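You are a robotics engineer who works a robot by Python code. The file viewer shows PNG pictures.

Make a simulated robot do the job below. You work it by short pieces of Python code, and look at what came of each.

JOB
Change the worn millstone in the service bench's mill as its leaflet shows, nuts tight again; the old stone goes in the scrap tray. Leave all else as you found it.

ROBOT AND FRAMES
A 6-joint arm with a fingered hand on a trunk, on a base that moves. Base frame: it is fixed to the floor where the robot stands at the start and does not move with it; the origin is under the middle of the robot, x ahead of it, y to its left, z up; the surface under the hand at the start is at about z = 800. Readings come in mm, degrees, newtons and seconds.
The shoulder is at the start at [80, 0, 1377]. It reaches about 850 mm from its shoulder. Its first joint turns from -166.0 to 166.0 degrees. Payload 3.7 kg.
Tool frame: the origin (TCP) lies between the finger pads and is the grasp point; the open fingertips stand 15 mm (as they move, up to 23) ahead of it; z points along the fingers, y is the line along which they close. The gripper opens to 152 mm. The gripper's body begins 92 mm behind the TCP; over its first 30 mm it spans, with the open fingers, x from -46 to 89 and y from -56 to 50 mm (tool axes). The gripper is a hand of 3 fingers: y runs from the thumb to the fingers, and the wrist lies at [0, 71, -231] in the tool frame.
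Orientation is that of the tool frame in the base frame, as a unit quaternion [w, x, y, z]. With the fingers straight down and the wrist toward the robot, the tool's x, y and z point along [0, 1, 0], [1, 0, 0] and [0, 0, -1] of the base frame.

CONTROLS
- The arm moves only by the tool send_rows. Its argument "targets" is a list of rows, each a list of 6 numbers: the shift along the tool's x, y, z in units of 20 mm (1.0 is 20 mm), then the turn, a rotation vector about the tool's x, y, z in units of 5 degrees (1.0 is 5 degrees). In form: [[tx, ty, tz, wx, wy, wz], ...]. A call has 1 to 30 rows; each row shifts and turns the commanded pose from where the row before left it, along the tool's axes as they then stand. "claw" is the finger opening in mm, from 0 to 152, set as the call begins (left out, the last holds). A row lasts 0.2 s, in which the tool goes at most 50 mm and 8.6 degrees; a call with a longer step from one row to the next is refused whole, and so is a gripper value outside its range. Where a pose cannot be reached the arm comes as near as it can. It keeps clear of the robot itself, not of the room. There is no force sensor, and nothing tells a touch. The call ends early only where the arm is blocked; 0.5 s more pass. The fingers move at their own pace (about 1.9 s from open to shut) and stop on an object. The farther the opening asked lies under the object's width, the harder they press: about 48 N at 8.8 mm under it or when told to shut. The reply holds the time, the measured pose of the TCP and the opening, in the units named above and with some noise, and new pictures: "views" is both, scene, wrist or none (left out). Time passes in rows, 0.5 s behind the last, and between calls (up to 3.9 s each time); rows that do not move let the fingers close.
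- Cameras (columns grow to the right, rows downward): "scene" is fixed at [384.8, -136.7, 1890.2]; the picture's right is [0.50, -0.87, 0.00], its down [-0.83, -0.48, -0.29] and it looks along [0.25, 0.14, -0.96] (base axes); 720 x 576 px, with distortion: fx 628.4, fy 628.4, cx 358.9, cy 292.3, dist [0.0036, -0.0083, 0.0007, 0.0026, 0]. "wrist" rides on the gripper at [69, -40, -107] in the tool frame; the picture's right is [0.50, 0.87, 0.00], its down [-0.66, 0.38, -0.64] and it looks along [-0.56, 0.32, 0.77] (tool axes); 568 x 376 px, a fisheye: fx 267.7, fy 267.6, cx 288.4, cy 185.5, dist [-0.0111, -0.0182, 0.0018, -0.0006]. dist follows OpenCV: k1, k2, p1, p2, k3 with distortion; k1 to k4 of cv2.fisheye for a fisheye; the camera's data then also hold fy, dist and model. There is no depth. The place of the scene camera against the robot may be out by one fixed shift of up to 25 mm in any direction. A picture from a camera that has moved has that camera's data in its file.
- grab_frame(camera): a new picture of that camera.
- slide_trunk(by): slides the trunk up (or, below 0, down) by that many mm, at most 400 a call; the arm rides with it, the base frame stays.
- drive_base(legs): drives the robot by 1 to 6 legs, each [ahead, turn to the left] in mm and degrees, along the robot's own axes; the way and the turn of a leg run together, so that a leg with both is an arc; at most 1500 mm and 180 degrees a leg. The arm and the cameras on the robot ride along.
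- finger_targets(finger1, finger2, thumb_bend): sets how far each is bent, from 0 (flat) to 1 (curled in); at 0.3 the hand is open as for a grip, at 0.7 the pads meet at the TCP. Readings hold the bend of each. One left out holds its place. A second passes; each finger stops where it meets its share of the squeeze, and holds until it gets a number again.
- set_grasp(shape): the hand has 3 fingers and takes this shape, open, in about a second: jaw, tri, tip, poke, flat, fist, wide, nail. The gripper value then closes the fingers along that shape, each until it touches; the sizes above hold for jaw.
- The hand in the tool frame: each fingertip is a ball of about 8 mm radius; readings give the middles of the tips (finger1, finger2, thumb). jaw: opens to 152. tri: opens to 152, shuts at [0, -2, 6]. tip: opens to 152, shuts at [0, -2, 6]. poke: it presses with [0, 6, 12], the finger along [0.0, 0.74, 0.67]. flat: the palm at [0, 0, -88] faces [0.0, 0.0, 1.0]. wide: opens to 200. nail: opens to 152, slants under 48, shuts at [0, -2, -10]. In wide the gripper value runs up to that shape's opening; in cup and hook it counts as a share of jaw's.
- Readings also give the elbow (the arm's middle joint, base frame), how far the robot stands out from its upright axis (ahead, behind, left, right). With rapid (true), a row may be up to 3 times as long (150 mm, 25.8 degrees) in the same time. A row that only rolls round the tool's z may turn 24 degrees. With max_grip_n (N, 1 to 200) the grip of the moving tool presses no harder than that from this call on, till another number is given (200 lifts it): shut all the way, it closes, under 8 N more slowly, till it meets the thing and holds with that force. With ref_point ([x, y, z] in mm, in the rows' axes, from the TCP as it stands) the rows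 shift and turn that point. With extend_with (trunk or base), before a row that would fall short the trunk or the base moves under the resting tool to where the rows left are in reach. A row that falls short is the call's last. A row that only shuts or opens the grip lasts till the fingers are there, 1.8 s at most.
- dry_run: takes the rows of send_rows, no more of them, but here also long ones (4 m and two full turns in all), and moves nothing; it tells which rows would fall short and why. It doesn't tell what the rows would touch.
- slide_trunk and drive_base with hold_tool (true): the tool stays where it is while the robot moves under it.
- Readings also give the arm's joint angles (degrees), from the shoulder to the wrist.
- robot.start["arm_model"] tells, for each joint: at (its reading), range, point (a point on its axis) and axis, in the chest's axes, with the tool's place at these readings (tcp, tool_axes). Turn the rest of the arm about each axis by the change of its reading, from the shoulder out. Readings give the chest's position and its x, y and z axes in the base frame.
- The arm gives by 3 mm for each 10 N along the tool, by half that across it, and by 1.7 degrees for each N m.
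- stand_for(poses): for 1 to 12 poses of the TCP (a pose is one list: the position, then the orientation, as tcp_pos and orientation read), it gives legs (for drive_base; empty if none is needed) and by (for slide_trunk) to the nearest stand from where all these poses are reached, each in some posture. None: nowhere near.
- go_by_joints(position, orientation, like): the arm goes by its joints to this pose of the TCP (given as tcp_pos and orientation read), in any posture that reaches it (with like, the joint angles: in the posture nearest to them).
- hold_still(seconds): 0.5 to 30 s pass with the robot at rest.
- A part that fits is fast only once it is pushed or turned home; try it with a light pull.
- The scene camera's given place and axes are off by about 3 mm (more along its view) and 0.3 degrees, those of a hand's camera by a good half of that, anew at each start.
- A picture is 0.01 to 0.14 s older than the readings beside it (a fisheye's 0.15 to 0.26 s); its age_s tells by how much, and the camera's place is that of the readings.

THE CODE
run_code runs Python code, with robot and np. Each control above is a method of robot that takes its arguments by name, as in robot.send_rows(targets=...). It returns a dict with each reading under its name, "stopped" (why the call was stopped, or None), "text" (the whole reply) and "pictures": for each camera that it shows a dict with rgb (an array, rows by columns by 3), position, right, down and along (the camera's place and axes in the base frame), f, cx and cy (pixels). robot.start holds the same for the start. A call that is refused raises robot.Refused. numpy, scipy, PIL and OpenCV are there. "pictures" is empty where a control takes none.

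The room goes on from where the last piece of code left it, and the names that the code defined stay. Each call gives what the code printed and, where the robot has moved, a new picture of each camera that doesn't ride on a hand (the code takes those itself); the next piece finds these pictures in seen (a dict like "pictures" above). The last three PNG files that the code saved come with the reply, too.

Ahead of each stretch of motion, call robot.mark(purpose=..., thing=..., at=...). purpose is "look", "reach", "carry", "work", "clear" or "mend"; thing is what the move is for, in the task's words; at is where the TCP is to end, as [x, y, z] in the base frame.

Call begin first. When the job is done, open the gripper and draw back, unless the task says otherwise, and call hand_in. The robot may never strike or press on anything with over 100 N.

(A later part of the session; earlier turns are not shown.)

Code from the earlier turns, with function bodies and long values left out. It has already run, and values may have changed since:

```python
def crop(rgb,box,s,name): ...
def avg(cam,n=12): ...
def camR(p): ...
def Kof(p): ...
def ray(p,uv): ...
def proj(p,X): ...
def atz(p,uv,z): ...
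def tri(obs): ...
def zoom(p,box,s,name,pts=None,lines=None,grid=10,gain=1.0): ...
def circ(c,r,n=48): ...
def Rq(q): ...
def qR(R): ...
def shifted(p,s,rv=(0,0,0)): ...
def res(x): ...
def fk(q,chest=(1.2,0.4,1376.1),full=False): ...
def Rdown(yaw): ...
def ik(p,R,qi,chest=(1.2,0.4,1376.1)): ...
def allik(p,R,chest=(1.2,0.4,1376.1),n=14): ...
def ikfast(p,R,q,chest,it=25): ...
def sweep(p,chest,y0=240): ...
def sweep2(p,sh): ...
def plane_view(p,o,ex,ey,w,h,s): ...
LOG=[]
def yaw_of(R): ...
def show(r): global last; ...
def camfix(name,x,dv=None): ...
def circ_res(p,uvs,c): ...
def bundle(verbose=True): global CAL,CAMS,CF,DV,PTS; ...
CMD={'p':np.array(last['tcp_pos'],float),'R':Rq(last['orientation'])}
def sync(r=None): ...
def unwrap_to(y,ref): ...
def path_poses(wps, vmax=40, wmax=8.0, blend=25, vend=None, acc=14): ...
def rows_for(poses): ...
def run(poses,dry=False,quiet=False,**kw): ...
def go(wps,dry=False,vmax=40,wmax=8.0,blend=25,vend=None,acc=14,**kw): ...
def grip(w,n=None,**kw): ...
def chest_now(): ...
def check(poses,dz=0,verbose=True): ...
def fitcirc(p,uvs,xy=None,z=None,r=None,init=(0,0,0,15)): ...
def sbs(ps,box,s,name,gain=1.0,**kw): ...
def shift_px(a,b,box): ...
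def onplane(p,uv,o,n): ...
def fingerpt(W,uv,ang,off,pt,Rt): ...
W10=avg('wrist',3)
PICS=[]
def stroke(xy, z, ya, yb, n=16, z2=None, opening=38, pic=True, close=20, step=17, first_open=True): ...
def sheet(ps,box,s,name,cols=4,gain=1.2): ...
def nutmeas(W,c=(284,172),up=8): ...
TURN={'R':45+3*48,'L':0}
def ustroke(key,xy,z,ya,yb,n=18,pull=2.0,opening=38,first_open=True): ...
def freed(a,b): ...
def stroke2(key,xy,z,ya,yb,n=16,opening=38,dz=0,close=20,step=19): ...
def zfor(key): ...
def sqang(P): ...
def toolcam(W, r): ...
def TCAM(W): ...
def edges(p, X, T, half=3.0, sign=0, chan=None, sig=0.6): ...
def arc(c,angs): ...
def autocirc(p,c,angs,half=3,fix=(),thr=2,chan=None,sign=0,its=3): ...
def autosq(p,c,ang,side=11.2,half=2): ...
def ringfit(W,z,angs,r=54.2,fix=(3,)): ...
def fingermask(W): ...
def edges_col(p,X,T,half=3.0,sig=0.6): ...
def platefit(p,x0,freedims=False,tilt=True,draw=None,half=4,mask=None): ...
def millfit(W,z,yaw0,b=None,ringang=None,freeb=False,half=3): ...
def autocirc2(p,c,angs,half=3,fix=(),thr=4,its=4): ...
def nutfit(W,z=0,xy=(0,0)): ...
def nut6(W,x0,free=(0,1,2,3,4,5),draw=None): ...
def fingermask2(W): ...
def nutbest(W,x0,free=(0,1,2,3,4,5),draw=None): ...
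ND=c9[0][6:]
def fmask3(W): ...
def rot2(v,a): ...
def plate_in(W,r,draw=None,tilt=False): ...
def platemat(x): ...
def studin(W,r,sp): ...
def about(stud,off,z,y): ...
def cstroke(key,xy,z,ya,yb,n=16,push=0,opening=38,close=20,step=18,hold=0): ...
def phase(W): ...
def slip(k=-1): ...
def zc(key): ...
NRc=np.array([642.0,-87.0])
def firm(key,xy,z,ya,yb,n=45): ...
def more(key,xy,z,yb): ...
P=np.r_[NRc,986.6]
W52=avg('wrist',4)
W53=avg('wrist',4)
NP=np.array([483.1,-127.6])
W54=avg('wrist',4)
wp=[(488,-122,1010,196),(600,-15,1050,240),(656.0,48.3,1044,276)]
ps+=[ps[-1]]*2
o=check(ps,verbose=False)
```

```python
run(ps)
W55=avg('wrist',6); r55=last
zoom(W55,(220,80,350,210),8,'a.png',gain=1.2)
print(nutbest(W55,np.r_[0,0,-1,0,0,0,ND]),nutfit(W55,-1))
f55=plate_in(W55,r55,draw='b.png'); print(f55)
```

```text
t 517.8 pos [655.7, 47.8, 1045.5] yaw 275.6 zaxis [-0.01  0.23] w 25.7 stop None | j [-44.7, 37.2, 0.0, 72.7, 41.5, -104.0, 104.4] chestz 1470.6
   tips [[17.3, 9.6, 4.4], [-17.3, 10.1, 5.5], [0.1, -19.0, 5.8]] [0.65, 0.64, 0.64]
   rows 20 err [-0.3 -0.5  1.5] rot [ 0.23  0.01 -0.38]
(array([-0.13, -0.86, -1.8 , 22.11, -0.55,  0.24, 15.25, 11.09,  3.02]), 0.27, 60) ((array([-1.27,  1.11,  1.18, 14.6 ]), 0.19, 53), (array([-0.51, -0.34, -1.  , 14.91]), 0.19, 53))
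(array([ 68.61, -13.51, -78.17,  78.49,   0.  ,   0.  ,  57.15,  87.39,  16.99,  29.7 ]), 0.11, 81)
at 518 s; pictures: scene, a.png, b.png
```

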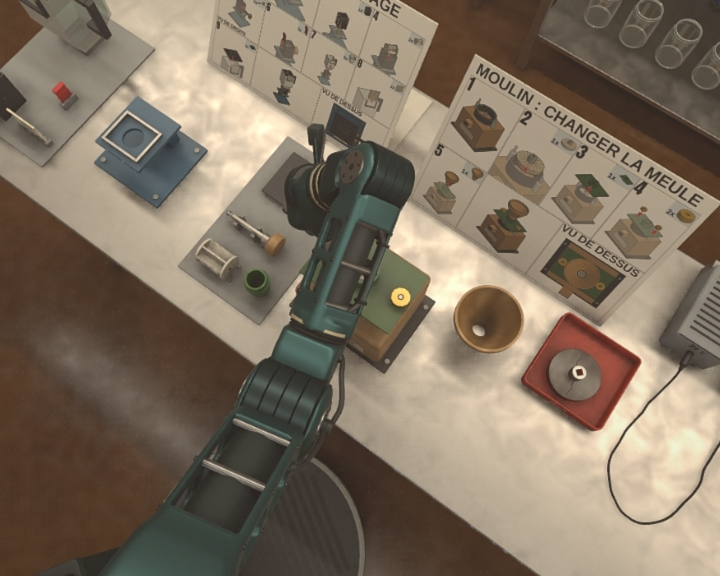

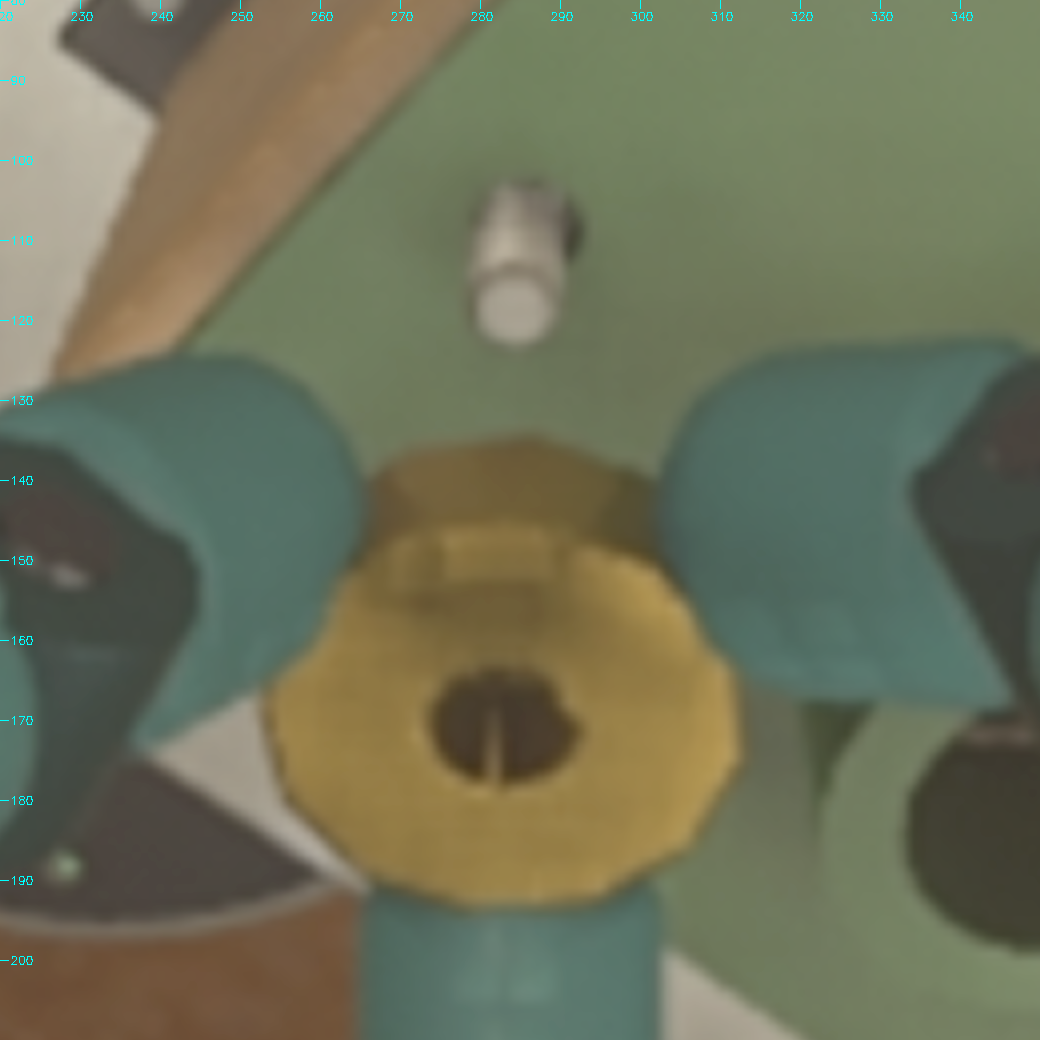

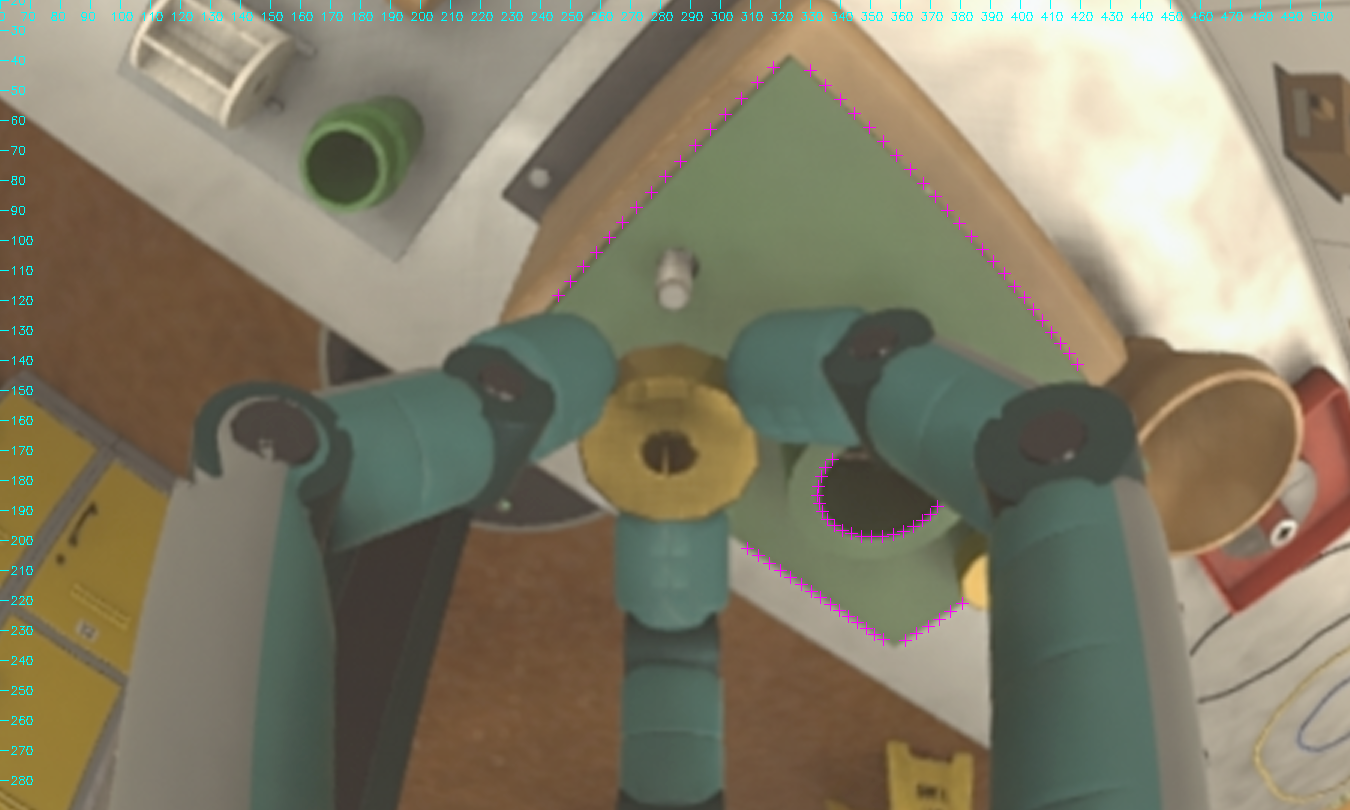

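```python
t=TCAM(W55); s=atz(t,(284.4,118.8),f55[0][2]+17.3); SPL=platemat(f55[0]).T@(s-f55[0][:3]); print(SPL)
s55=studin(W55,r55,SPL)[0]; bore=np.array([-0.25,-0.8]); print(s55, atz(t,(284.4,118.8),988.2-1045.4))
d=rot2(s55[:2]-bore,276); print(d)
NI=CMD['p'][:2]+d; print(NI)
run([(np.r_[NI,z],276) for z in (1034,1020,1010,1006,1005.5,1005.5)])
W56=avg('wrist',6); r56=last
print(studin(W56,r56,SPL),nutbest(W56,np.r_[0,0,-1,0,0,0,ND]))
```

```text
[-0.76 70.15 17.3 ]
[ -1.03   1.13 -57.6 ] [ -1.12   1.3  -57.2 ]
[1.84 0.97]
[657.84  49.27]
t 519.5 pos [657.5, 48.8, 1007.2] yaw 276.1 zaxis [-0.01  0.11] w 25.6 stop None | j [-44.7, 36.7, 0.0, 65.2, 40.6, -98.3, 98.7] chestz 1470.6
   tips [[17.3, 9.6, 4.4], [-17.3, 10.1, 5.5], [0.1, -19.0, 5.8]] [0.65, 0.64, 0.64]
   rows 6 err [-0.34 -0.47  1.7 ] rot [0.11 0.01 0.07]
(array([ -0.61,  -1.81, -18.34]), 0.18) (array([ 0.37, -1.39, -3.01, -7.23, -0.08, -2.18, 15.25, 11.09,  3.02]), 0.17, 58)
at 519 s; pictures: scene
```

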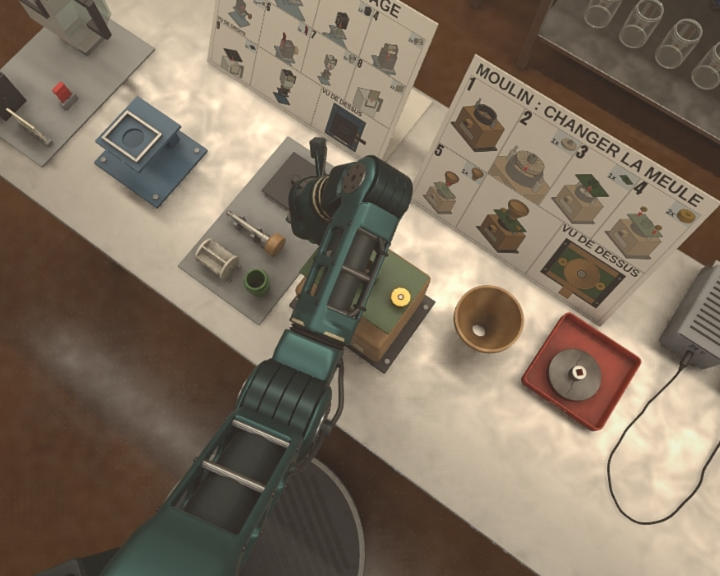

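```python
NI=np.array([657.0,49.4])
run([(np.r_[NI,z],276) for z in (1004.5,1002.5,1000,998,998)])
W57=avg('wrist',4); r57=last
print(studin(W57,r57,SPL),nutbest(W57,np.r_[0,-1,-2,0,0,0,ND]))
```

```text
t 521.0 pos [656.2, 49.0, 1000.6] yaw 276.1 zaxis [0. 0.] w 25.6 stop None | j [-44.8, 36.4, 0.0, 64.1, 40.4, -97.2, 97.8] chestz 1470.6
   tips [[17.3, 9.6, 4.4], [-17.3, 10.1, 5.5], [0.1, -19.0, 5.8]] [0.64, 0.64, 0.64]
   rows 5 err [-0.8 -0.4  2.6] rot [0.   0.   0.07]
(array([ -0.04,  -0.39, -10.63]), 0.19) (array([ 0.23, -0.95, -2.38, 22.01,  0.1 , -1.38, 15.25, 11.09,  3.02]), 0.19, 59)
at 521 s; pictures: scene
```

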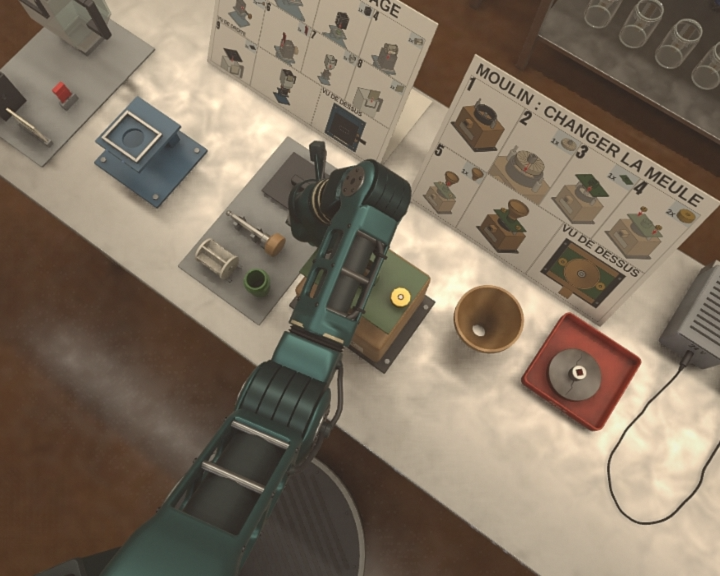

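```python
robot.mark(purpose='work',thing='left nut',at=[656.3,49.2,988])
STL=np.array([656.3,49.3]); off=np.array([0.0,-0.7])
run([about(STL,off,z,276) for z in (995,992,990.3)]+[about(STL,off,990.3,y) for y in np.linspace(276,236,6)[1:]])
W58=avg('wrist',3); print(nutmeas(W58))
TURN['L2']=-40
NLc=np.array([656.3,49.0])
def zc(key): return max(990.8+TURN[key]/360,986.6)
for i in range(6): cstroke('L2',NLc,zc('L2'),292.5,235.5,push=1.5 if i<3 else 0,step=19.5)
sheet([p[0] for p in PICS[-4:]]+[p[2] for p in PICS[-4:]],(245,125,325,205),4.5,'a.png',cols=4)
```

```text
t 523.2 pos [655.9, 47.4, 993.2] yaw 235.8 zaxis [-0.08  0.14] w 26.3 stop None | j [-47.0, 27.5, 0.0, 78.6, 28.5, -77.7, 134.9] chestz 1470.4
   tips [[17.3, 9.6, 4.4], [-17.3, 10.1, 5.5], [-0.5, -19.1, 5.0]] [0.65, 0.64, 0.64]
   rows 8 err [-0.98 -1.51  2.9 ] rot [ 0.14  0.08 -0.19]
(array([283.34, 168.17]), np.float64(68.21875), np.float64(25.45270168019107))
t 527.6 turn -97.0 err [ 0.3  -1.4   1.91] lag -0.1 w 25.0 | open [281.52 169.17] 65 25.54 | shut [284.25 171.07] 69 25.51
t 531.3 turn -154.0 err [ 0.5  -2.2   4.27] lag -0.4 w 25.3 | open [282.66 169.19] 65 25.31 | shut [283.18 170.83] 73 25.3
t 535.1 turn -211.0 err [-0.3   0.7   0.83] lag -0.4 w 27.5 | open [282.89 169.17] 66 25.16 | shut [284.72 170.21] 75 25.53
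t 538.5 turn -268.0 err [ 0.   -0.4   0.29] lag -0.1 w 26.6 | open [283.39 170.29] 68 25.1 | shut [282.82 169.61] 80 25.38
t 542.8 turn -325.0 err [0.6  0.4  0.84] lag -0.2 w 24.4 | open [282.79 170.96] 68 25.02 | shut [284.43 172.4 ] 81 24.95
t 547.3 turn -382.0 err [-0.2 -0.1  0.4] lag -0.2 w 26.3 | open [281.96 170.2 ] 76 24.99 | shut [284.26 171.21] 82 25.06
at 547 s; pictures: scene, a.png
```

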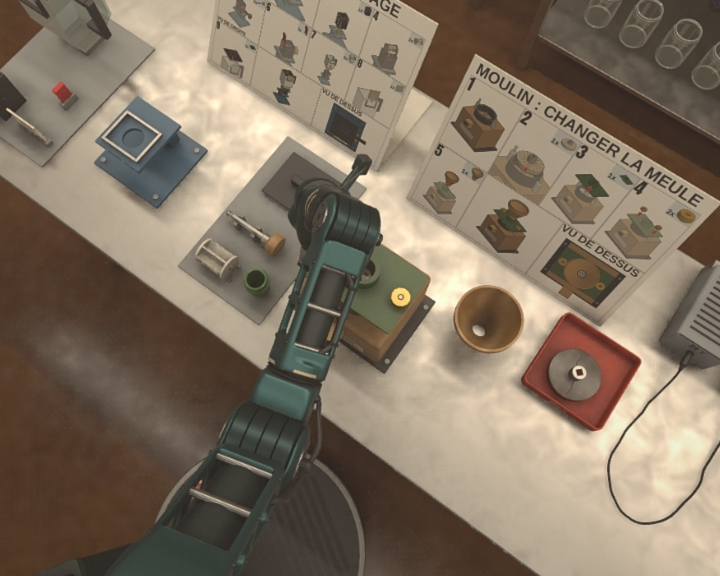

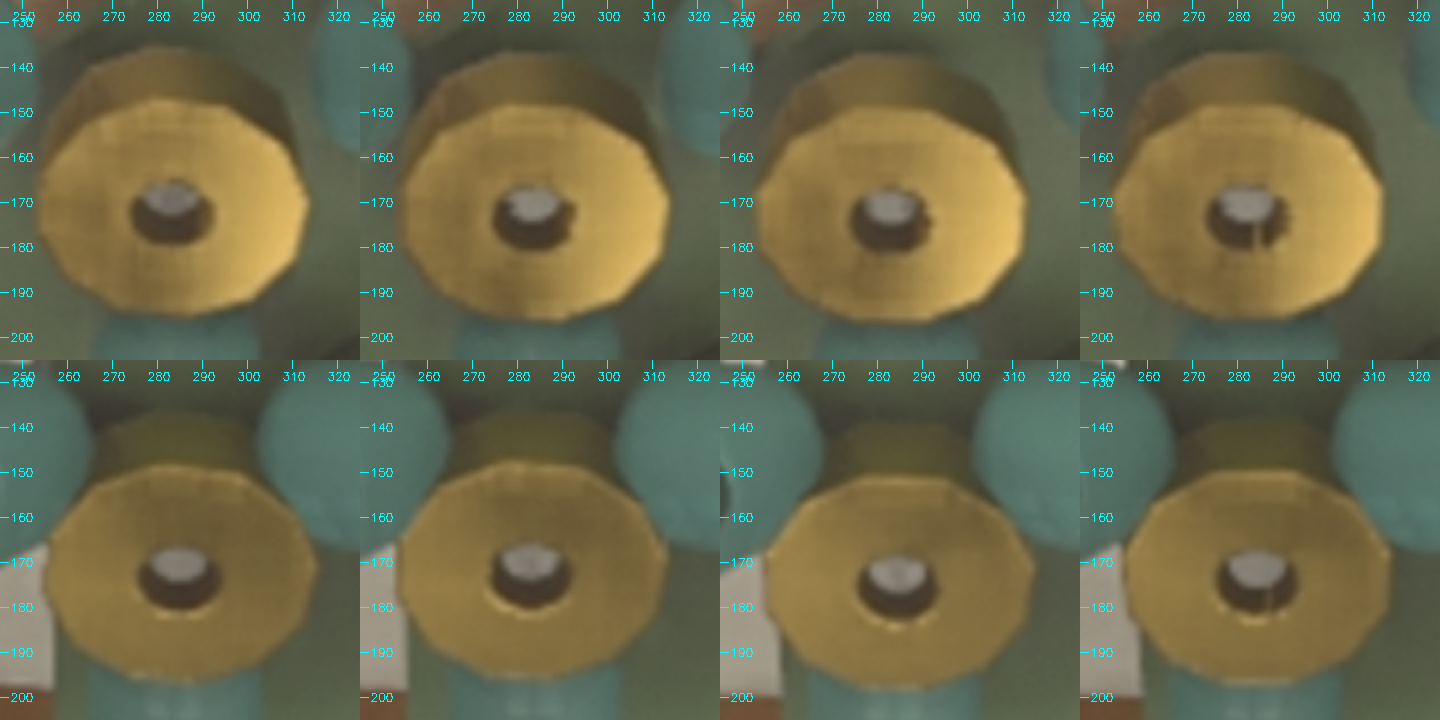

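```python
robot.mark(purpose="work",thing="left nut: screw it down",at=[656.3,49.0,988.0])
for i in range(9):
    a,b,lag=cstroke('L2',NLc,zc('L2'),292.5,235.5,step=19.5)
    s=slip(); print('   slip',s)
    if lag>1.0: break
zoom(PICS[-1][2],(224,112,344,232),6,'n.png')
```

```text
t 551.6 turn -439.0 err [-0.6  -0.6   1.46] lag -0.1 w 28.1 | open [282.42 171.22] 78 24.82 | shut [284.59 170.71] 84 25.0
   slip -4.5
t 555.8 turn -496.0 err [-0.9  -0.8   0.62] lag -0.2 w 27.1 | open [281.53 169.92] 85 24.81 | shut [281.56 170.01] 84 24.69
   slip -2.5
t 560.8 turn -553.0 err [-0.9   0.5   0.18] lag -0.1 w 27.5 | open [284.89 170.14] 82 24.56 | shut [283.58 171.19] 91 24.68
   slip 0.5
t 564.8 turn -610.0 err [ 0.7  -0.6   0.84] lag -0.4 w 26.8 | open [282.5  170.97] 84 24.18 | shut [284.26 171.58] 93 24.35
   slip 0.0
t 568.8 turn -667.0 err [0.4  0.5  1.79] lag 0.1 w 26.1 | open [282.3  169.96] 88 24.14 | shut [284.83 170.4 ] 94 24.3
   slip 0.5
t 573.8 turn -724.0 err [-1.5  -2.1   0.95] lag -0.1 w 26.6 | open [284.16 170.51] 93 23.91 | shut [282.28 171.29] 96 24.27
   slip -0.5
t 578.0 turn -781.0 err [1.3  0.6  0.51] lag -0.2 w 25.7 | open [281.54 171.32] 92 24.07 | shut [284.32 173.09] 99 23.78
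   slip -4.0
t 582.2 turn -838.0 err [0.2  0.4  0.87] lag -0.2 w 26.8 | open [281.84 171.44] 97 24.01 | shut [284.01 173.09] 100 23.69
   slip 0.0
t 586.4 turn -895.0 err [-1.   -0.2   1.23] lag -0.1 w 25.7 | open [283.2  171.84] 98 23.72 | shut [284.78 172.13] 103 24.01
   slip -0.5
at 586 s; pictures: scene, n.png
```

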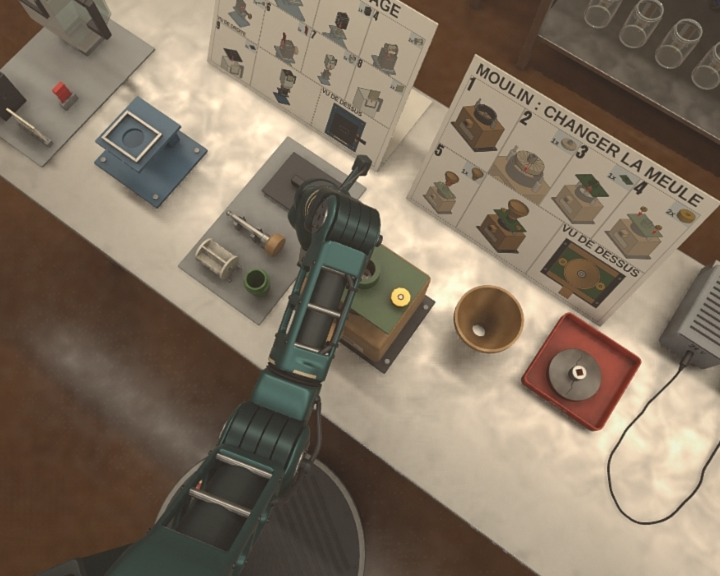

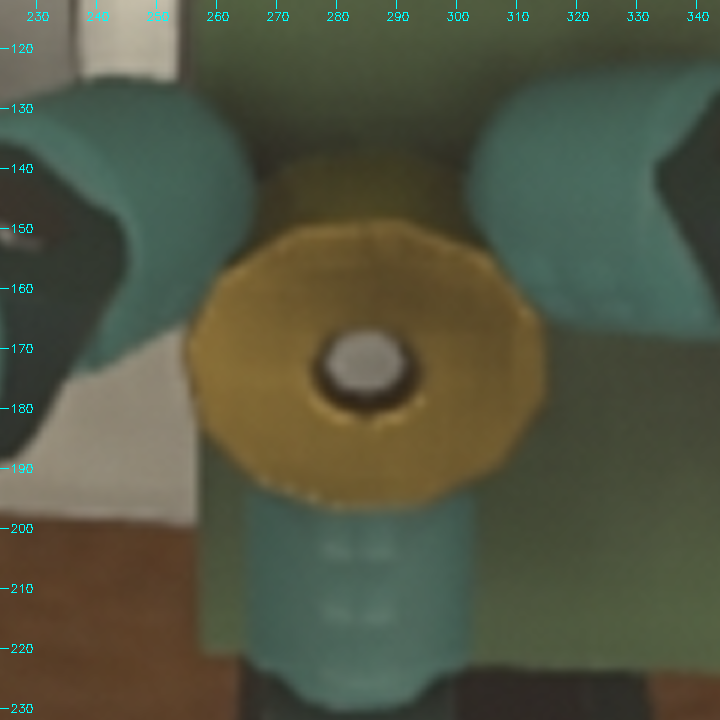

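```python
for i in range(10):
    a,b,lag=cstroke('L2',NLc,zc('L2'),292.5,235.5,step=19.5)
    s=slip(); print('   slip',s)
    if lag>0.5 or abs(s)>7 or b[2]<21.7: break
zoom(PICS[-1][2],(224,112,344,232),6,'n.png')
```

```text
t 590.7 turn -952.0 err [-1.1  -1.2  -0.31] lag -0.3 w 29.0 | open [281.57 172.03] 98 23.58 | shut [281.85 172.66] 104 23.52
   slip 0.5
t 594.7 turn -1009.0 err [0.   0.8  1.34] lag -0.3 w 27.1 | open [282.01 172.64] 101 23.23 | shut [283.49 173.5 ] 104 23.14
   slip -3.0
t 598.7 turn -1066.0 err [ 0.9 -0.2  0. ] lag -0.4 w 27.4 | open [282.81 171.83] 102 23.26 | shut [283.25 174.3 ] 101 22.78
   slip -1.5
t 602.9 turn -1123.0 err [-0.1   0.1   1.46] lag -0.2 w 27.5 | open [282.41 171.87] 98 22.8 | shut [284.44 172.89] 104 22.8
   slip -1.5
t 607.1 turn -1180.0 err [ 0.2  -0.7  -0.28] lag -0.4 w 27.0 | open [282.8  172.11] 99 22.59 | shut [283.13 173.62] 102 22.53
   slip -5.5
t 611.2 turn -1237.0 err [ 1.3   0.5  -0.12] lag -0.3 w 25.1 | open [283.06 172.09] 101 22.44 | shut [284.33 174.15] 102 22.02
   slip -6.5
t 615.2 turn -1294.0 err [ 1.8  -0.1   1.64] lag -0.2 w 27.2 | open [283.51 171.93] 98 22.15 | shut [283.69 174.55] 99 21.81
   slip 0.0
t 619.4 turn -1351.0 err [-0.4   0.    1.59] lag -0.1 w 26.5 | open [284.16 172.42] 101 22.04 | shut [285.06 172.57] 98 21.76
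   slip -4.5
t 623.6 turn -1408.0 err [-1.4  -0.2   0.25] lag -0.3 w 27.2 | open [281.86 172.66] 101 21.78 | shut [282.39 172.69] 101 21.68
   slip -1.0
at 624 s; pictures: scene, n.png
```

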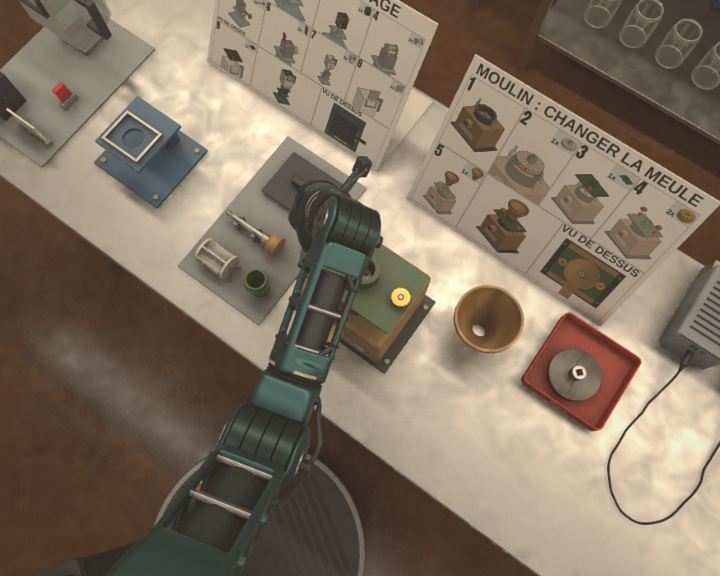

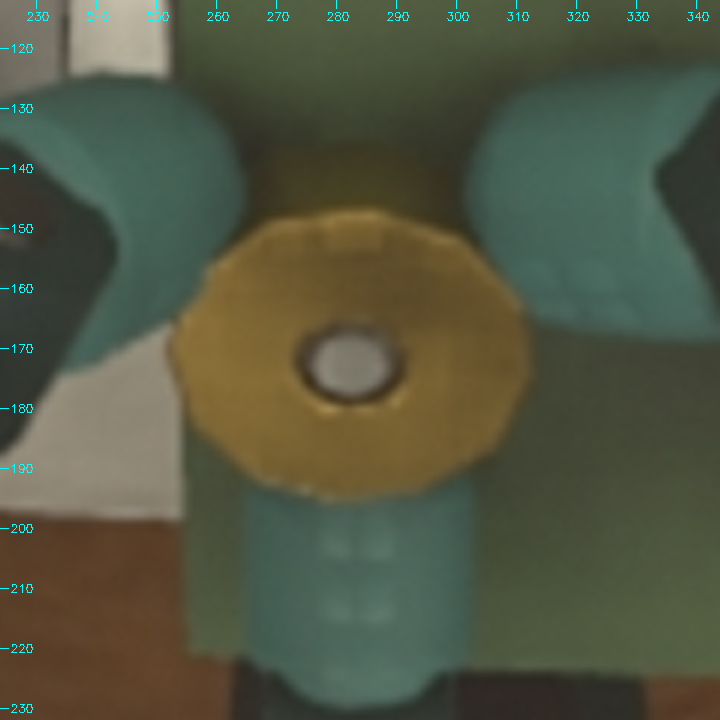

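```python
for i in range(3):
    a,b,lag=cstroke('L2',NLc,zc('L2'),292.5,235.5,step=19.5,hold=1)
    s=slip(); print('   slip',s)
    if lag>0.2 or abs(s)>7: break
Wa,ra,Wb,rb=PICS[-1]
zoom(Wa,(224,112,344,232),5,'na.png');zoom(Wb,(224,112,344,232),5,'n.png')
```

```text
t 627.9 turn -1465.0 err [ 1.   -1.2   1.11] lag -0.2 w 27.5 | open [283.04 172.75] 103 21.61 | shut [283.16 174.31] 100 21.17
   slip -2.5
t 632.2 turn -1522.0 err [ 1.7  -0.7   0.57] lag 0.1 w 25.8 | open [282.04 173.14] 104 21.44 | shut [283.48 175.18] 102 21.11
   slip 2.0
t 636.6 turn -1579.0 err [-1.2 -0.7  1.1] lag 0.2 w 28.0 | open [283.06 172.78] 102 21.33 | shut [280.34 172.08] 100 21.33
   slip -5.5
at 637 s; pictures: scene, na.png, n.png
```

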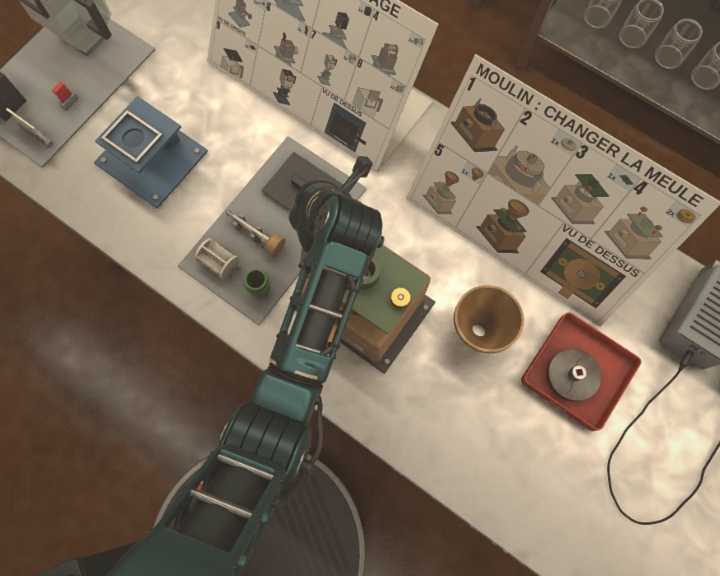

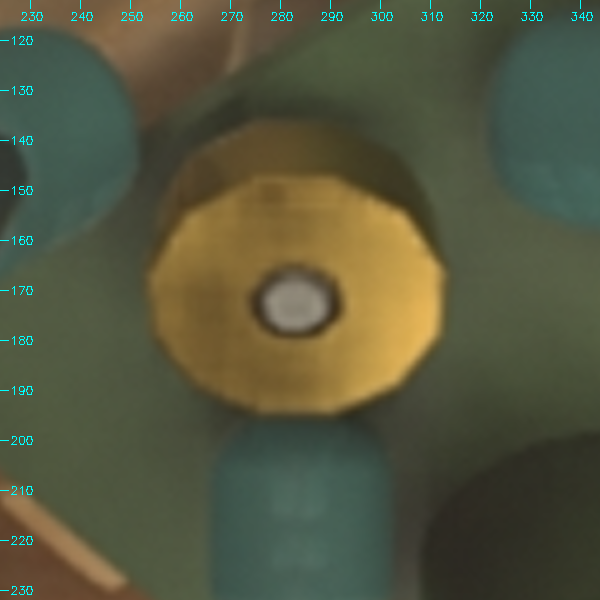

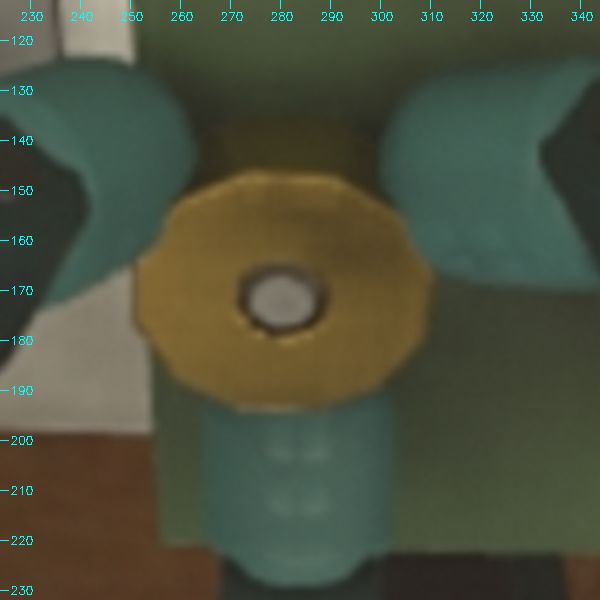

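```python
robot.mark(purpose="work",thing="left nut: tighten it",at=[656.3,49.0,986.7])
firm('L2',NLc,986.7,288,266,n=45)
Wa,ra,Wb,rb=PICS[-1]
zoom(Wa,(224,112,344,232),5,'na.png');zoom(Wb,(224,112,344,232),5,'n.png')
```

```text
t 641.0 hand 288.2 266.7 lag 0.7 phase 22.5 24.5 world 10.7 21.2 err [ 0.2 -2.6 -0.1] (array([283.  , 172.95]), np.float64(103.21875), np.float64(21.259094816400676)) (array([280. , 172.2]), np.float64(108.09375), np.float64(21.162145593276335)) [[14.6, 9.2, 4.9], [-15.8, 8.9, 5.5], [-0.4, -20.5, 5.0]]
at 641 s; pictures: scene, na.png, n.png
```

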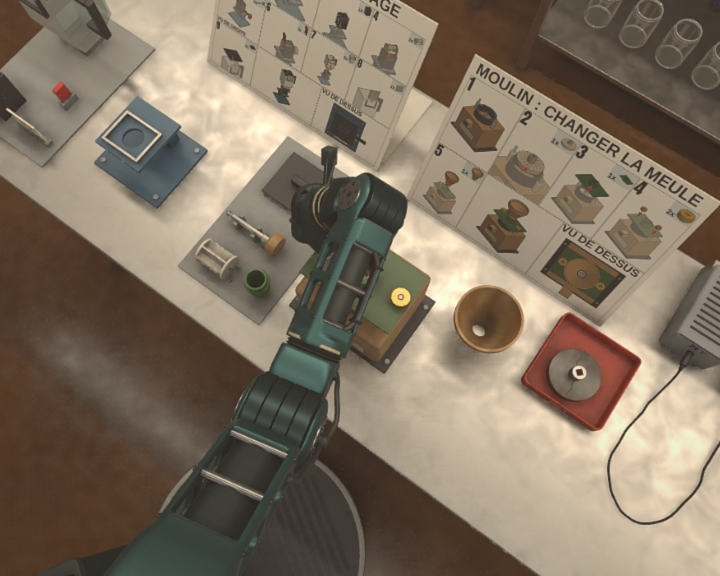

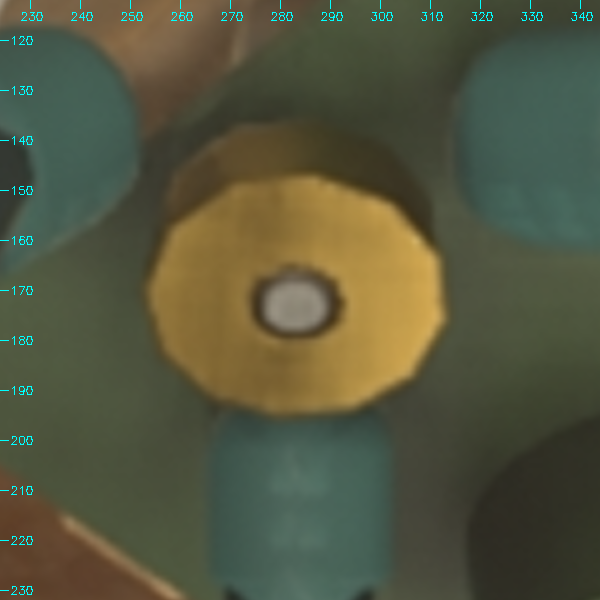

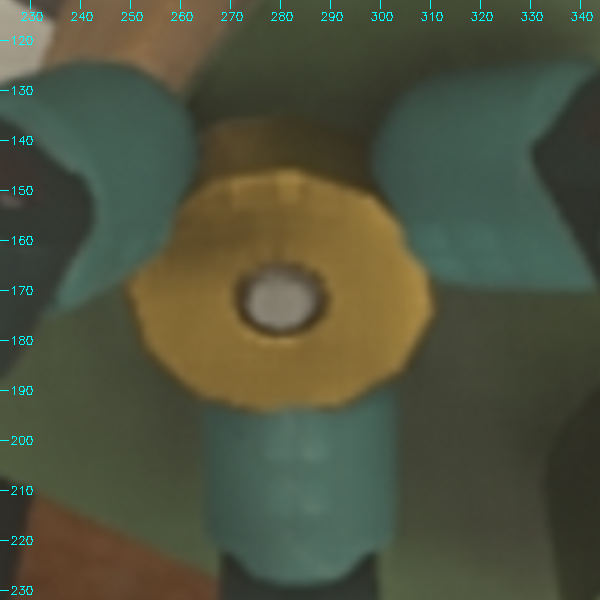

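```python
W=more('L2',NLc,986.7,250)
zoom(W,(224,112,344,232),5,'n.png')
```

```text
t 642.5 hand 250.9 lag 0.9 phase 25.5 world 6.4 err [-1.7 -1.6  0.9] (array([280.06, 171.86]), np.float64(116.34375), np.float64(21.600046525459504)) [[14.6, 9.2, 4.9], [-15.9, 9.3, 4.8], [-0.4, -20.5, 5.0]] 27.0
at 642 s; pictures: scene, n.png
```

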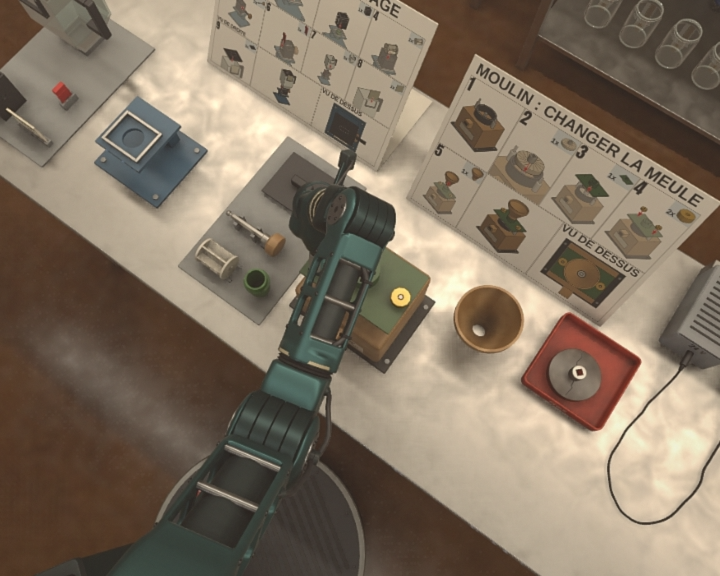

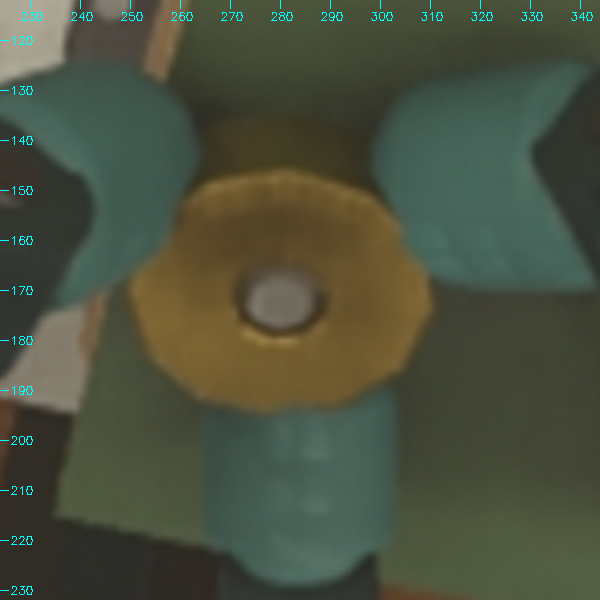

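```python
W=more('L2',NLc,986.7,236)
zoom(W,(224,112,344,232),5,'n.png')
```

```text
t 643.8 hand 237.2 lag 1.2 phase 27.0 world 24.2 err [-2.7 -1.8  0.3] (array([279.32, 171.17]), np.float64(101.140625), np.float64(21.16108843603098)) [[14.6, 9.2, 4.9], [-15.3, 9.3, 3.5], [-0.4, -20.5, 5.0]] 27.1
at 644 s; pictures: scene, n.png
```

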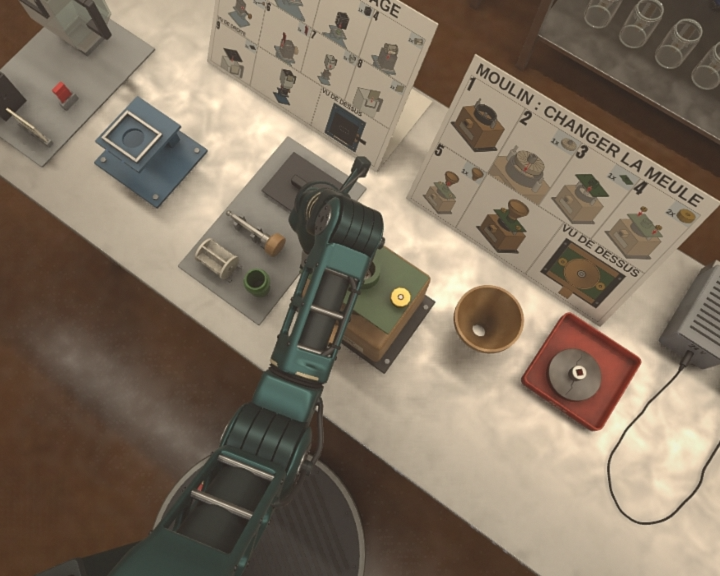

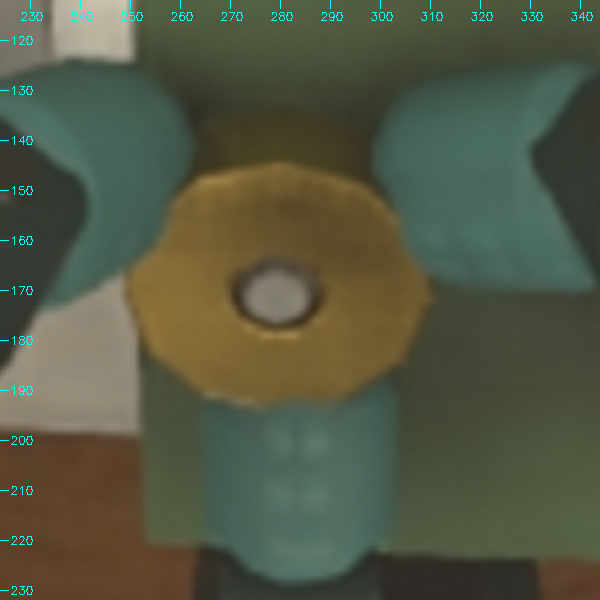

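```python
print(len(LOG),len(PICS))
for l in LOG:
    if l['time']<110 or 440<l['time']<500:
        try:
            print(l['time'],l['tcp_pos'],round(yaw_of(Rq(l['orientation'])),1),l['width'],l['fingertips'])
        except Exception as e: print(e)
```

```text
14.5 [648.7, -20.1, 1136.7] 235.1 106.9 [[53.2, 30.5, 6.2], [-52.5, 31.0, 6.8], [0.0, -61.5, 5.8]]
17.4 [705.4, -222.3, 914.3] 196.0 107.0 [[53.2, 30.5, 6.2], [-52.7, 30.3, 6.9], [0.0, -61.5, 5.8]]
18.7 [707.2, -221.1, 901.9] 196.0 106.7 [[52.7, 30.9, 7.1], [-52.3, 31.0, 6.8], [0.0, -61.5, 5.8]]
19.4 [706.8, -221.3, 901.4] 196.1 106.6 [[52.7, 30.9, 7.1], [-52.3, 31.0, 6.8], [0.0, -61.5, 5.8]]
21.1 [704.0, -220.1, 959.7] 196.1 130.0 [[63.4, 35.6, 6.8], [-63.6, 36.4, 6.8], [0.2, -74.5, 6.4]]
22.9 [641.4, -87.8, 1029.3] 196.1 49.4 [[25.8, 14.7, 6.5], [-25.9, 15.8, 5.8], [0.3, -34.3, 5.2]]
24.2 [640.9, -88.5, 989.8] 191.3 39.8 [[24.6, 14.1, 7.0], [-24.0, 13.8, 6.3], [-0.3, -28.3, 5.9]]
25.3 [640.3, -86.5, 989.0] 191.3 28.7 [[16.3, 9.2, 3.9], [-16.8, 9.7, 4.5], [-0.2, -19.4, 4.1]]
27.1 [640.3, -85.6, 988.5] 236.2 29.1 [[16.7, 9.6, 3.5], [-16.8, 9.3, 4.8], [-0.1, -17.6, 3.9]]
29.0 [642.2, -86.6, 988.4] 189.1 36.6 [[21.1, 11.6, 4.9], [-21.3, 12.3, 5.1], [0.0, -22.3, 4.3]]
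31.1 [640.7, -85.8, 987.6] 237.1 27.5 [[17.2, 9.8, 4.6], [-17.1, 10.5, 5.1], [0.2, -19.1, 4.1]]
33.2 [642.0, -87.5, 988.4] 189.1 37.9 [[22.6, 13.4, 5.5], [-23.7, 13.3, 6.1], [-0.7, -26.8, 5.4]]
35.4 [641.6, -85.8, 988.3] 237.2 26.5 [[17.4, 10.0, 4.3], [-17.7, 10.1, 5.3], [-0.2, -18.8, 5.0]]
37.4 [642.4, -86.7, 988.9] 188.6 38.5 [[23.5, 13.1, 5.5], [-23.2, 13.4, 5.9], [-0.3, -27.5, 5.9]]
39.3 [641.8, -85.9, 988.7] 237.0 25.5 [[16.4, 10.0, 5.1], [-16.5, 10.3, 5.2], [0.1, -18.2, 5.4]]
41.4 [641.6, -87.5, 988.7] 187.4 38.4 [[22.1, 13.5, 6.1], [-23.9, 14.0, 6.5], [-0.3, -27.3, 6.1]]
43.3 [641.5, -85.8, 988.1] 239.7 27.8 [[17.7, 10.1, 4.9], [-17.9, 10.2, 4.8], [-0.1, -18.9, 5.1]]
44.6 [642.0, -86.9, 988.6] 187.4 37.2 [[22.0, 13.1, 5.8], [-22.9, 13.0, 4.6], [-0.3, -26.1, 5.4]]
46.8 [642.0, -86.9, 987.8] 239.7 25.6 [[15.7, 9.2, 4.7], [-18.0, 9.2, 5.1], [-0.5, -19.2, 5.5]]
48.2 [641.8, -87.6, 988.6] 187.5 38.0 [[23.0, 13.0, 5.2], [-24.0, 14.1, 5.4], [-0.2, -26.8, 5.6]]
50.5 [641.9, -86.2, 987.2] 239.9 26.1 [[16.4, 9.6, 5.0], [-18.7, 9.4, 4.4], [-0.1, -18.9, 5.1]]
51.8 [641.3, -88.4, 989.1] 187.4 39.6 [[22.7, 13.0, 5.3], [-23.7, 13.4, 6.0], [-0.7, -26.8, 5.8]]
54.2 [641.5, -88.0, 988.8] 239.9 27.7 [[17.2, 9.7, 5.4], [-17.3, 10.1, 3.9], [0.4, -19.1, 3.5]]
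55.6 [641.5, -87.5, 989.4] 187.5 38.2 [[22.7, 13.4, 5.8], [-23.1, 12.6, 5.6], [0.3, -26.1, 5.8]]
58.0 [642.1, -85.9, 988.4] 239.7 27.7 [[17.5, 9.9, 4.9], [-16.9, 10.1, 5.5], [-0.1, -19.2, 4.7]]
59.3 [641.9, -87.2, 990.4] 187.7 36.8 [[22.5, 13.3, 6.3], [-23.4, 13.1, 5.3], [0.3, -26.1, 5.6]]
61.6 [643.4, -86.1, 989.1] 239.5 25.4 [[15.9, 8.7, 4.5], [-18.3, 9.8, 5.8], [0.7, -17.5, 4.6]]
62.9 [642.3, -87.1, 990.0] 187.5 39.5 [[22.9, 12.5, 6.1], [-23.6, 14.1, 6.3], [0.4, -28.0, 6.5]]
65.1 [642.1, -86.0, 989.1] 239.7 25.0 [[16.7, 10.5, 5.1], [-18.1, 9.6, 5.0], [0.3, -19.4, 5.3]]
66.3 [643.2, -87.0, 988.7] 187.7 38.3 [[23.6, 13.0, 6.9], [-23.3, 13.8, 6.4], [-0.4, -28.5, 6.2]]
68.7 [643.1, -86.7, 989.7] 239.7 26.3 [[15.9, 8.5, 5.8], [-17.8, 9.6, 5.1], [0.3, -19.2, 4.9]]
69.9 [643.0, -87.2, 990.8] 187.7 37.5 [[22.3, 13.8, 6.4], [-23.4, 13.6, 5.6], [0.5, -25.4, 4.9]]
72.1 [642.7, -86.9, 990.3] 239.7 26.6 [[16.1, 10.2, 5.1], [-18.0, 10.4, 4.4], [-0.7, -18.3, 5.1]]
73.5 [641.3, -85.7, 990.5] 187.6 38.1 [[23.3, 13.0, 6.5], [-23.1, 13.8, 6.0], [0.1, -25.8, 5.5]]
75.6 [642.5, -86.6, 989.9] 240.1 25.8 [[17.1, 10.7, 5.4], [-18.5, 9.8, 5.0], [-0.3, -18.1, 4.6]]
76.9 [641.4, -88.3, 990.6] 187.4 38.4 [[22.8, 13.0, 6.4], [-24.3, 13.4, 5.9], [0.5, -27.1, 5.7]]
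79.4 [641.8, -86.1, 989.8] 239.6 26.6 [[16.0, 8.7, 4.5], [-18.5, 11.1, 4.6], [0.5, -18.1, 4.8]]
80.7 [642.2, -87.8, 989.9] 187.5 38.1 [[22.8, 13.2, 5.4], [-22.6, 13.3, 5.7], [-0.4, -25.5, 4.3]]
83.2 [641.4, -85.9, 990.2] 240.1 26.8 [[16.8, 9.5, 4.5], [-18.3, 10.1, 4.9], [0.1, -18.2, 5.5]]
84.4 [642.1, -87.3, 991.3] 187.5 36.6 [[22.5, 11.9, 5.8], [-23.1, 13.1, 5.9], [-0.3, -26.5, 6.1]]
86.6 [643.8, -86.8, 991.3] 239.7 26.9 [[17.0, 10.0, 4.4], [-18.5, 9.8, 5.9], [-0.1, -19.3, 5.6]]
87.9 [641.7, -87.6, 991.3] 187.7 37.8 [[22.4, 12.9, 6.0], [-23.2, 13.7, 6.2], [0.1, -25.7, 5.0]]
90.1 [641.7, -86.7, 990.1] 239.7 26.6 [[16.8, 10.5, 5.6], [-18.1, 10.3, 5.1], [0.5, -19.4, 4.7]]
91.4 [641.5, -86.0, 990.8] 187.5 38.4 [[22.1, 12.5, 5.4], [-23.0, 12.9, 7.0], [1.5, -25.8, 5.2]]
93.7 [641.1, -86.2, 989.1] 240.0 27.4 [[17.2, 9.6, 5.4], [-18.2, 9.7, 5.2], [-0.2, -19.2, 4.8]]
94.9 [642.5, -88.7, 990.9] 187.7 37.6 [[22.1, 12.7, 5.6], [-23.2, 12.6, 6.2], [-0.3, -25.8, 5.4]]
97.1 [642.2, -85.9, 989.5] 240.1 27.4 [[15.9, 8.9, 4.6], [-17.7, 10.6, 5.0], [0.0, -18.9, 4.6]]
98.6 [641.8, -87.5, 990.9] 187.7 37.5 [[23.3, 12.7, 6.4], [-22.6, 12.4, 6.2], [-0.3, -27.2, 6.1]]
100.7 [641.4, -86.1, 989.9] 240.0 25.2 [[16.7, 9.8, 6.3], [-17.9, 9.8, 5.8], [0.2, -19.4, 4.8]]
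102.1 [641.0, -86.4, 991.5] 187.6 38.2 [[23.2, 13.0, 6.5], [-23.4, 13.7, 6.3], [-0.3, -28.4, 5.9]]
104.3 [641.8, -87.2, 989.9] 240.0 27.4 [[17.6, 10.1, 5.2], [-17.9, 9.8, 6.1], [0.1, -18.9, 4.8]]
105.6 [642.3, -88.2, 990.6] 187.9 36.9 [[22.6, 12.6, 6.0], [-23.1, 12.2, 6.2], [0.4, -25.5, 6.2]]
107.8 [642.4, -87.1, 991.2] 240.9 26.6 [[16.8, 10.1, 5.0], [-18.1, 10.2, 5.6], [0.4, -18.6, 5.2]]
109.0 [642.5, -87.2, 991.6] 187.9 37.1 [[22.0, 12.7, 6.5], [-23.4, 12.9, 6.4], [-0.6, -26.2, 5.4]]
440.8 [641.1, -87.0, 988.6] 187.4 27.3 [[17.6, 9.9, 4.9], [-17.3, 11.8, 5.0], [0.5, -18.5, 5.2]]
442.9 [640.8, -86.8, 989.9] 240.1 39.1 [[23.2, 13.1, 6.3], [-22.9, 13.3, 6.4], [-0.7, -26.4, 5.7]]
445.3 [640.6, -85.7, 989.4] 187.3 27.1 [[16.7, 9.9, 5.0], [-17.0, 9.9, 4.9], [0.0, -20.1, 5.0]]
447.3 [640.9, -86.4, 989.9] 240.1 37.7 [[23.3, 13.3, 6.2], [-22.9, 12.9, 5.9], [0.4, -26.8, 6.8]]
449.6 [640.6, -88.0, 987.7] 187.3 27.6 [[16.9, 9.5, 5.5], [-17.0, 10.1, 4.8], [-0.1, -19.3, 5.0]]
451.7 [641.5, -86.5, 990.5] 240.1 38.2 [[24.2, 13.3, 6.2], [-24.2, 14.0, 6.2], [-0.4, -27.0, 6.6]]
453.8 [643.1, -86.3, 988.8] 187.7 27.3 [[16.7, 10.1, 4.9], [-16.5, 10.0, 5.0], [-0.3, -19.6, 5.2]]
455.9 [641.1, -86.2, 990.3] 240.1 37.5 [[23.5, 12.6, 5.9], [-22.7, 12.4, 6.0], [0.4, -26.8, 6.3]]
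458.2 [641.7, -86.3, 988.2] 187.3 26.6 [[17.1, 9.8, 5.7], [-17.8, 9.2, 5.4], [-0.5, -18.6, 4.9]]
460.3 [641.5, -87.0, 988.9] 240.0 37.8 [[22.9, 13.2, 5.9], [-24.2, 13.9, 5.9], [-0.1, -26.7, 6.1]]
462.5 [641.5, -86.7, 986.7] 187.4 26.2 [[17.4, 10.0, 5.1], [-17.3, 9.8, 5.3], [-0.1, -18.0, 4.8]]
464.8 [641.3, -86.4, 987.9] 239.9 37.6 [[22.7, 12.5, 6.5], [-24.0, 14.4, 6.7], [0.6, -27.2, 5.7]]
466.9 [641.6, -87.0, 988.0] 187.7 27.6 [[17.2, 10.0, 4.7], [-17.0, 10.2, 5.0], [0.3, -18.5, 5.5]]
468.9 [642.0, -86.0, 989.1] 240.2 38.4 [[24.2, 14.1, 6.5], [-23.7, 14.2, 5.8], [-0.4, -26.6, 5.5]]
470.6 [640.9, -87.3, 989.2] 187.0 25.5 [[16.9, 10.0, 5.0], [-18.1, 10.1, 6.4], [-0.6, -18.9, 5.9]]
472.7 [641.6, -86.3, 988.9] 239.9 38.9 [[23.3, 13.0, 6.3], [-24.0, 13.3, 5.9], [0.5, -26.8, 6.3]]
475.0 [641.0, -87.7, 987.3] 187.4 28.5 [[16.7, 9.9, 5.4], [-16.7, 10.2, 5.6], [0.1, -18.9, 5.0]]
476.9 [642.3, -86.6, 989.9] 240.1 38.6 [[23.0, 12.9, 5.1], [-23.5, 13.1, 5.9], [-0.6, -26.8, 5.8]]
479.2 [641.3, -88.6, 989.2] 187.0 26.9 [[17.7, 9.7, 5.1], [-16.6, 10.6, 5.3], [0.0, -18.8, 5.1]]
481.4 [641.9, -86.6, 988.9] 240.0 39.2 [[23.2, 13.8, 6.1], [-23.2, 13.2, 6.0], [0.1, -26.9, 6.3]]
484.2 [641.8, -87.3, 989.1] 187.5 26.9 [[17.4, 9.3, 4.6], [-18.4, 10.5, 5.2], [-0.6, -18.5, 4.6]]
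486.9 [642.0, -87.4, 989.6] 239.9 38.4 [[23.0, 12.6, 5.8], [-22.3, 13.1, 5.9], [0.2, -27.6, 5.5]]
489.4 [641.9, -88.9, 988.8] 187.4 25.1 [[15.3, 8.8, 5.2], [-18.1, 9.8, 5.1], [0.0, -18.3, 5.8]]
491.5 [641.8, -86.1, 989.2] 240.2 38.2 [[24.4, 14.2, 6.0], [-23.5, 13.9, 6.3], [-0.2, -27.2, 5.6]]
493.9 [642.1, -89.8, 987.4] 187.6 25.2 [[14.4, 9.0, 5.3], [-17.1, 11.1, 6.3], [-0.7, -17.9, 5.2]]
495.7 [642.8, -87.5, 988.9] 221.9 38.0 [[24.3, 14.1, 5.8], [-23.4, 12.7, 5.3], [-0.1, -26.9, 5.3]]
497.5 [639.6, -86.6, 986.5] 202.7 28.6 [[16.5, 9.5, 5.3], [-15.3, 9.9, 4.1], [-0.2, -19.7, 5.5]]
499.3 [640.9, -85.5, 988.1] 225.8 38.7 [[19.0, 11.4, 3.8], [-19.8, 11.2, 4.5], [-1.1, -24.4, 3.7]]
at 644 s; pictures: none, as the robot has not moved
```

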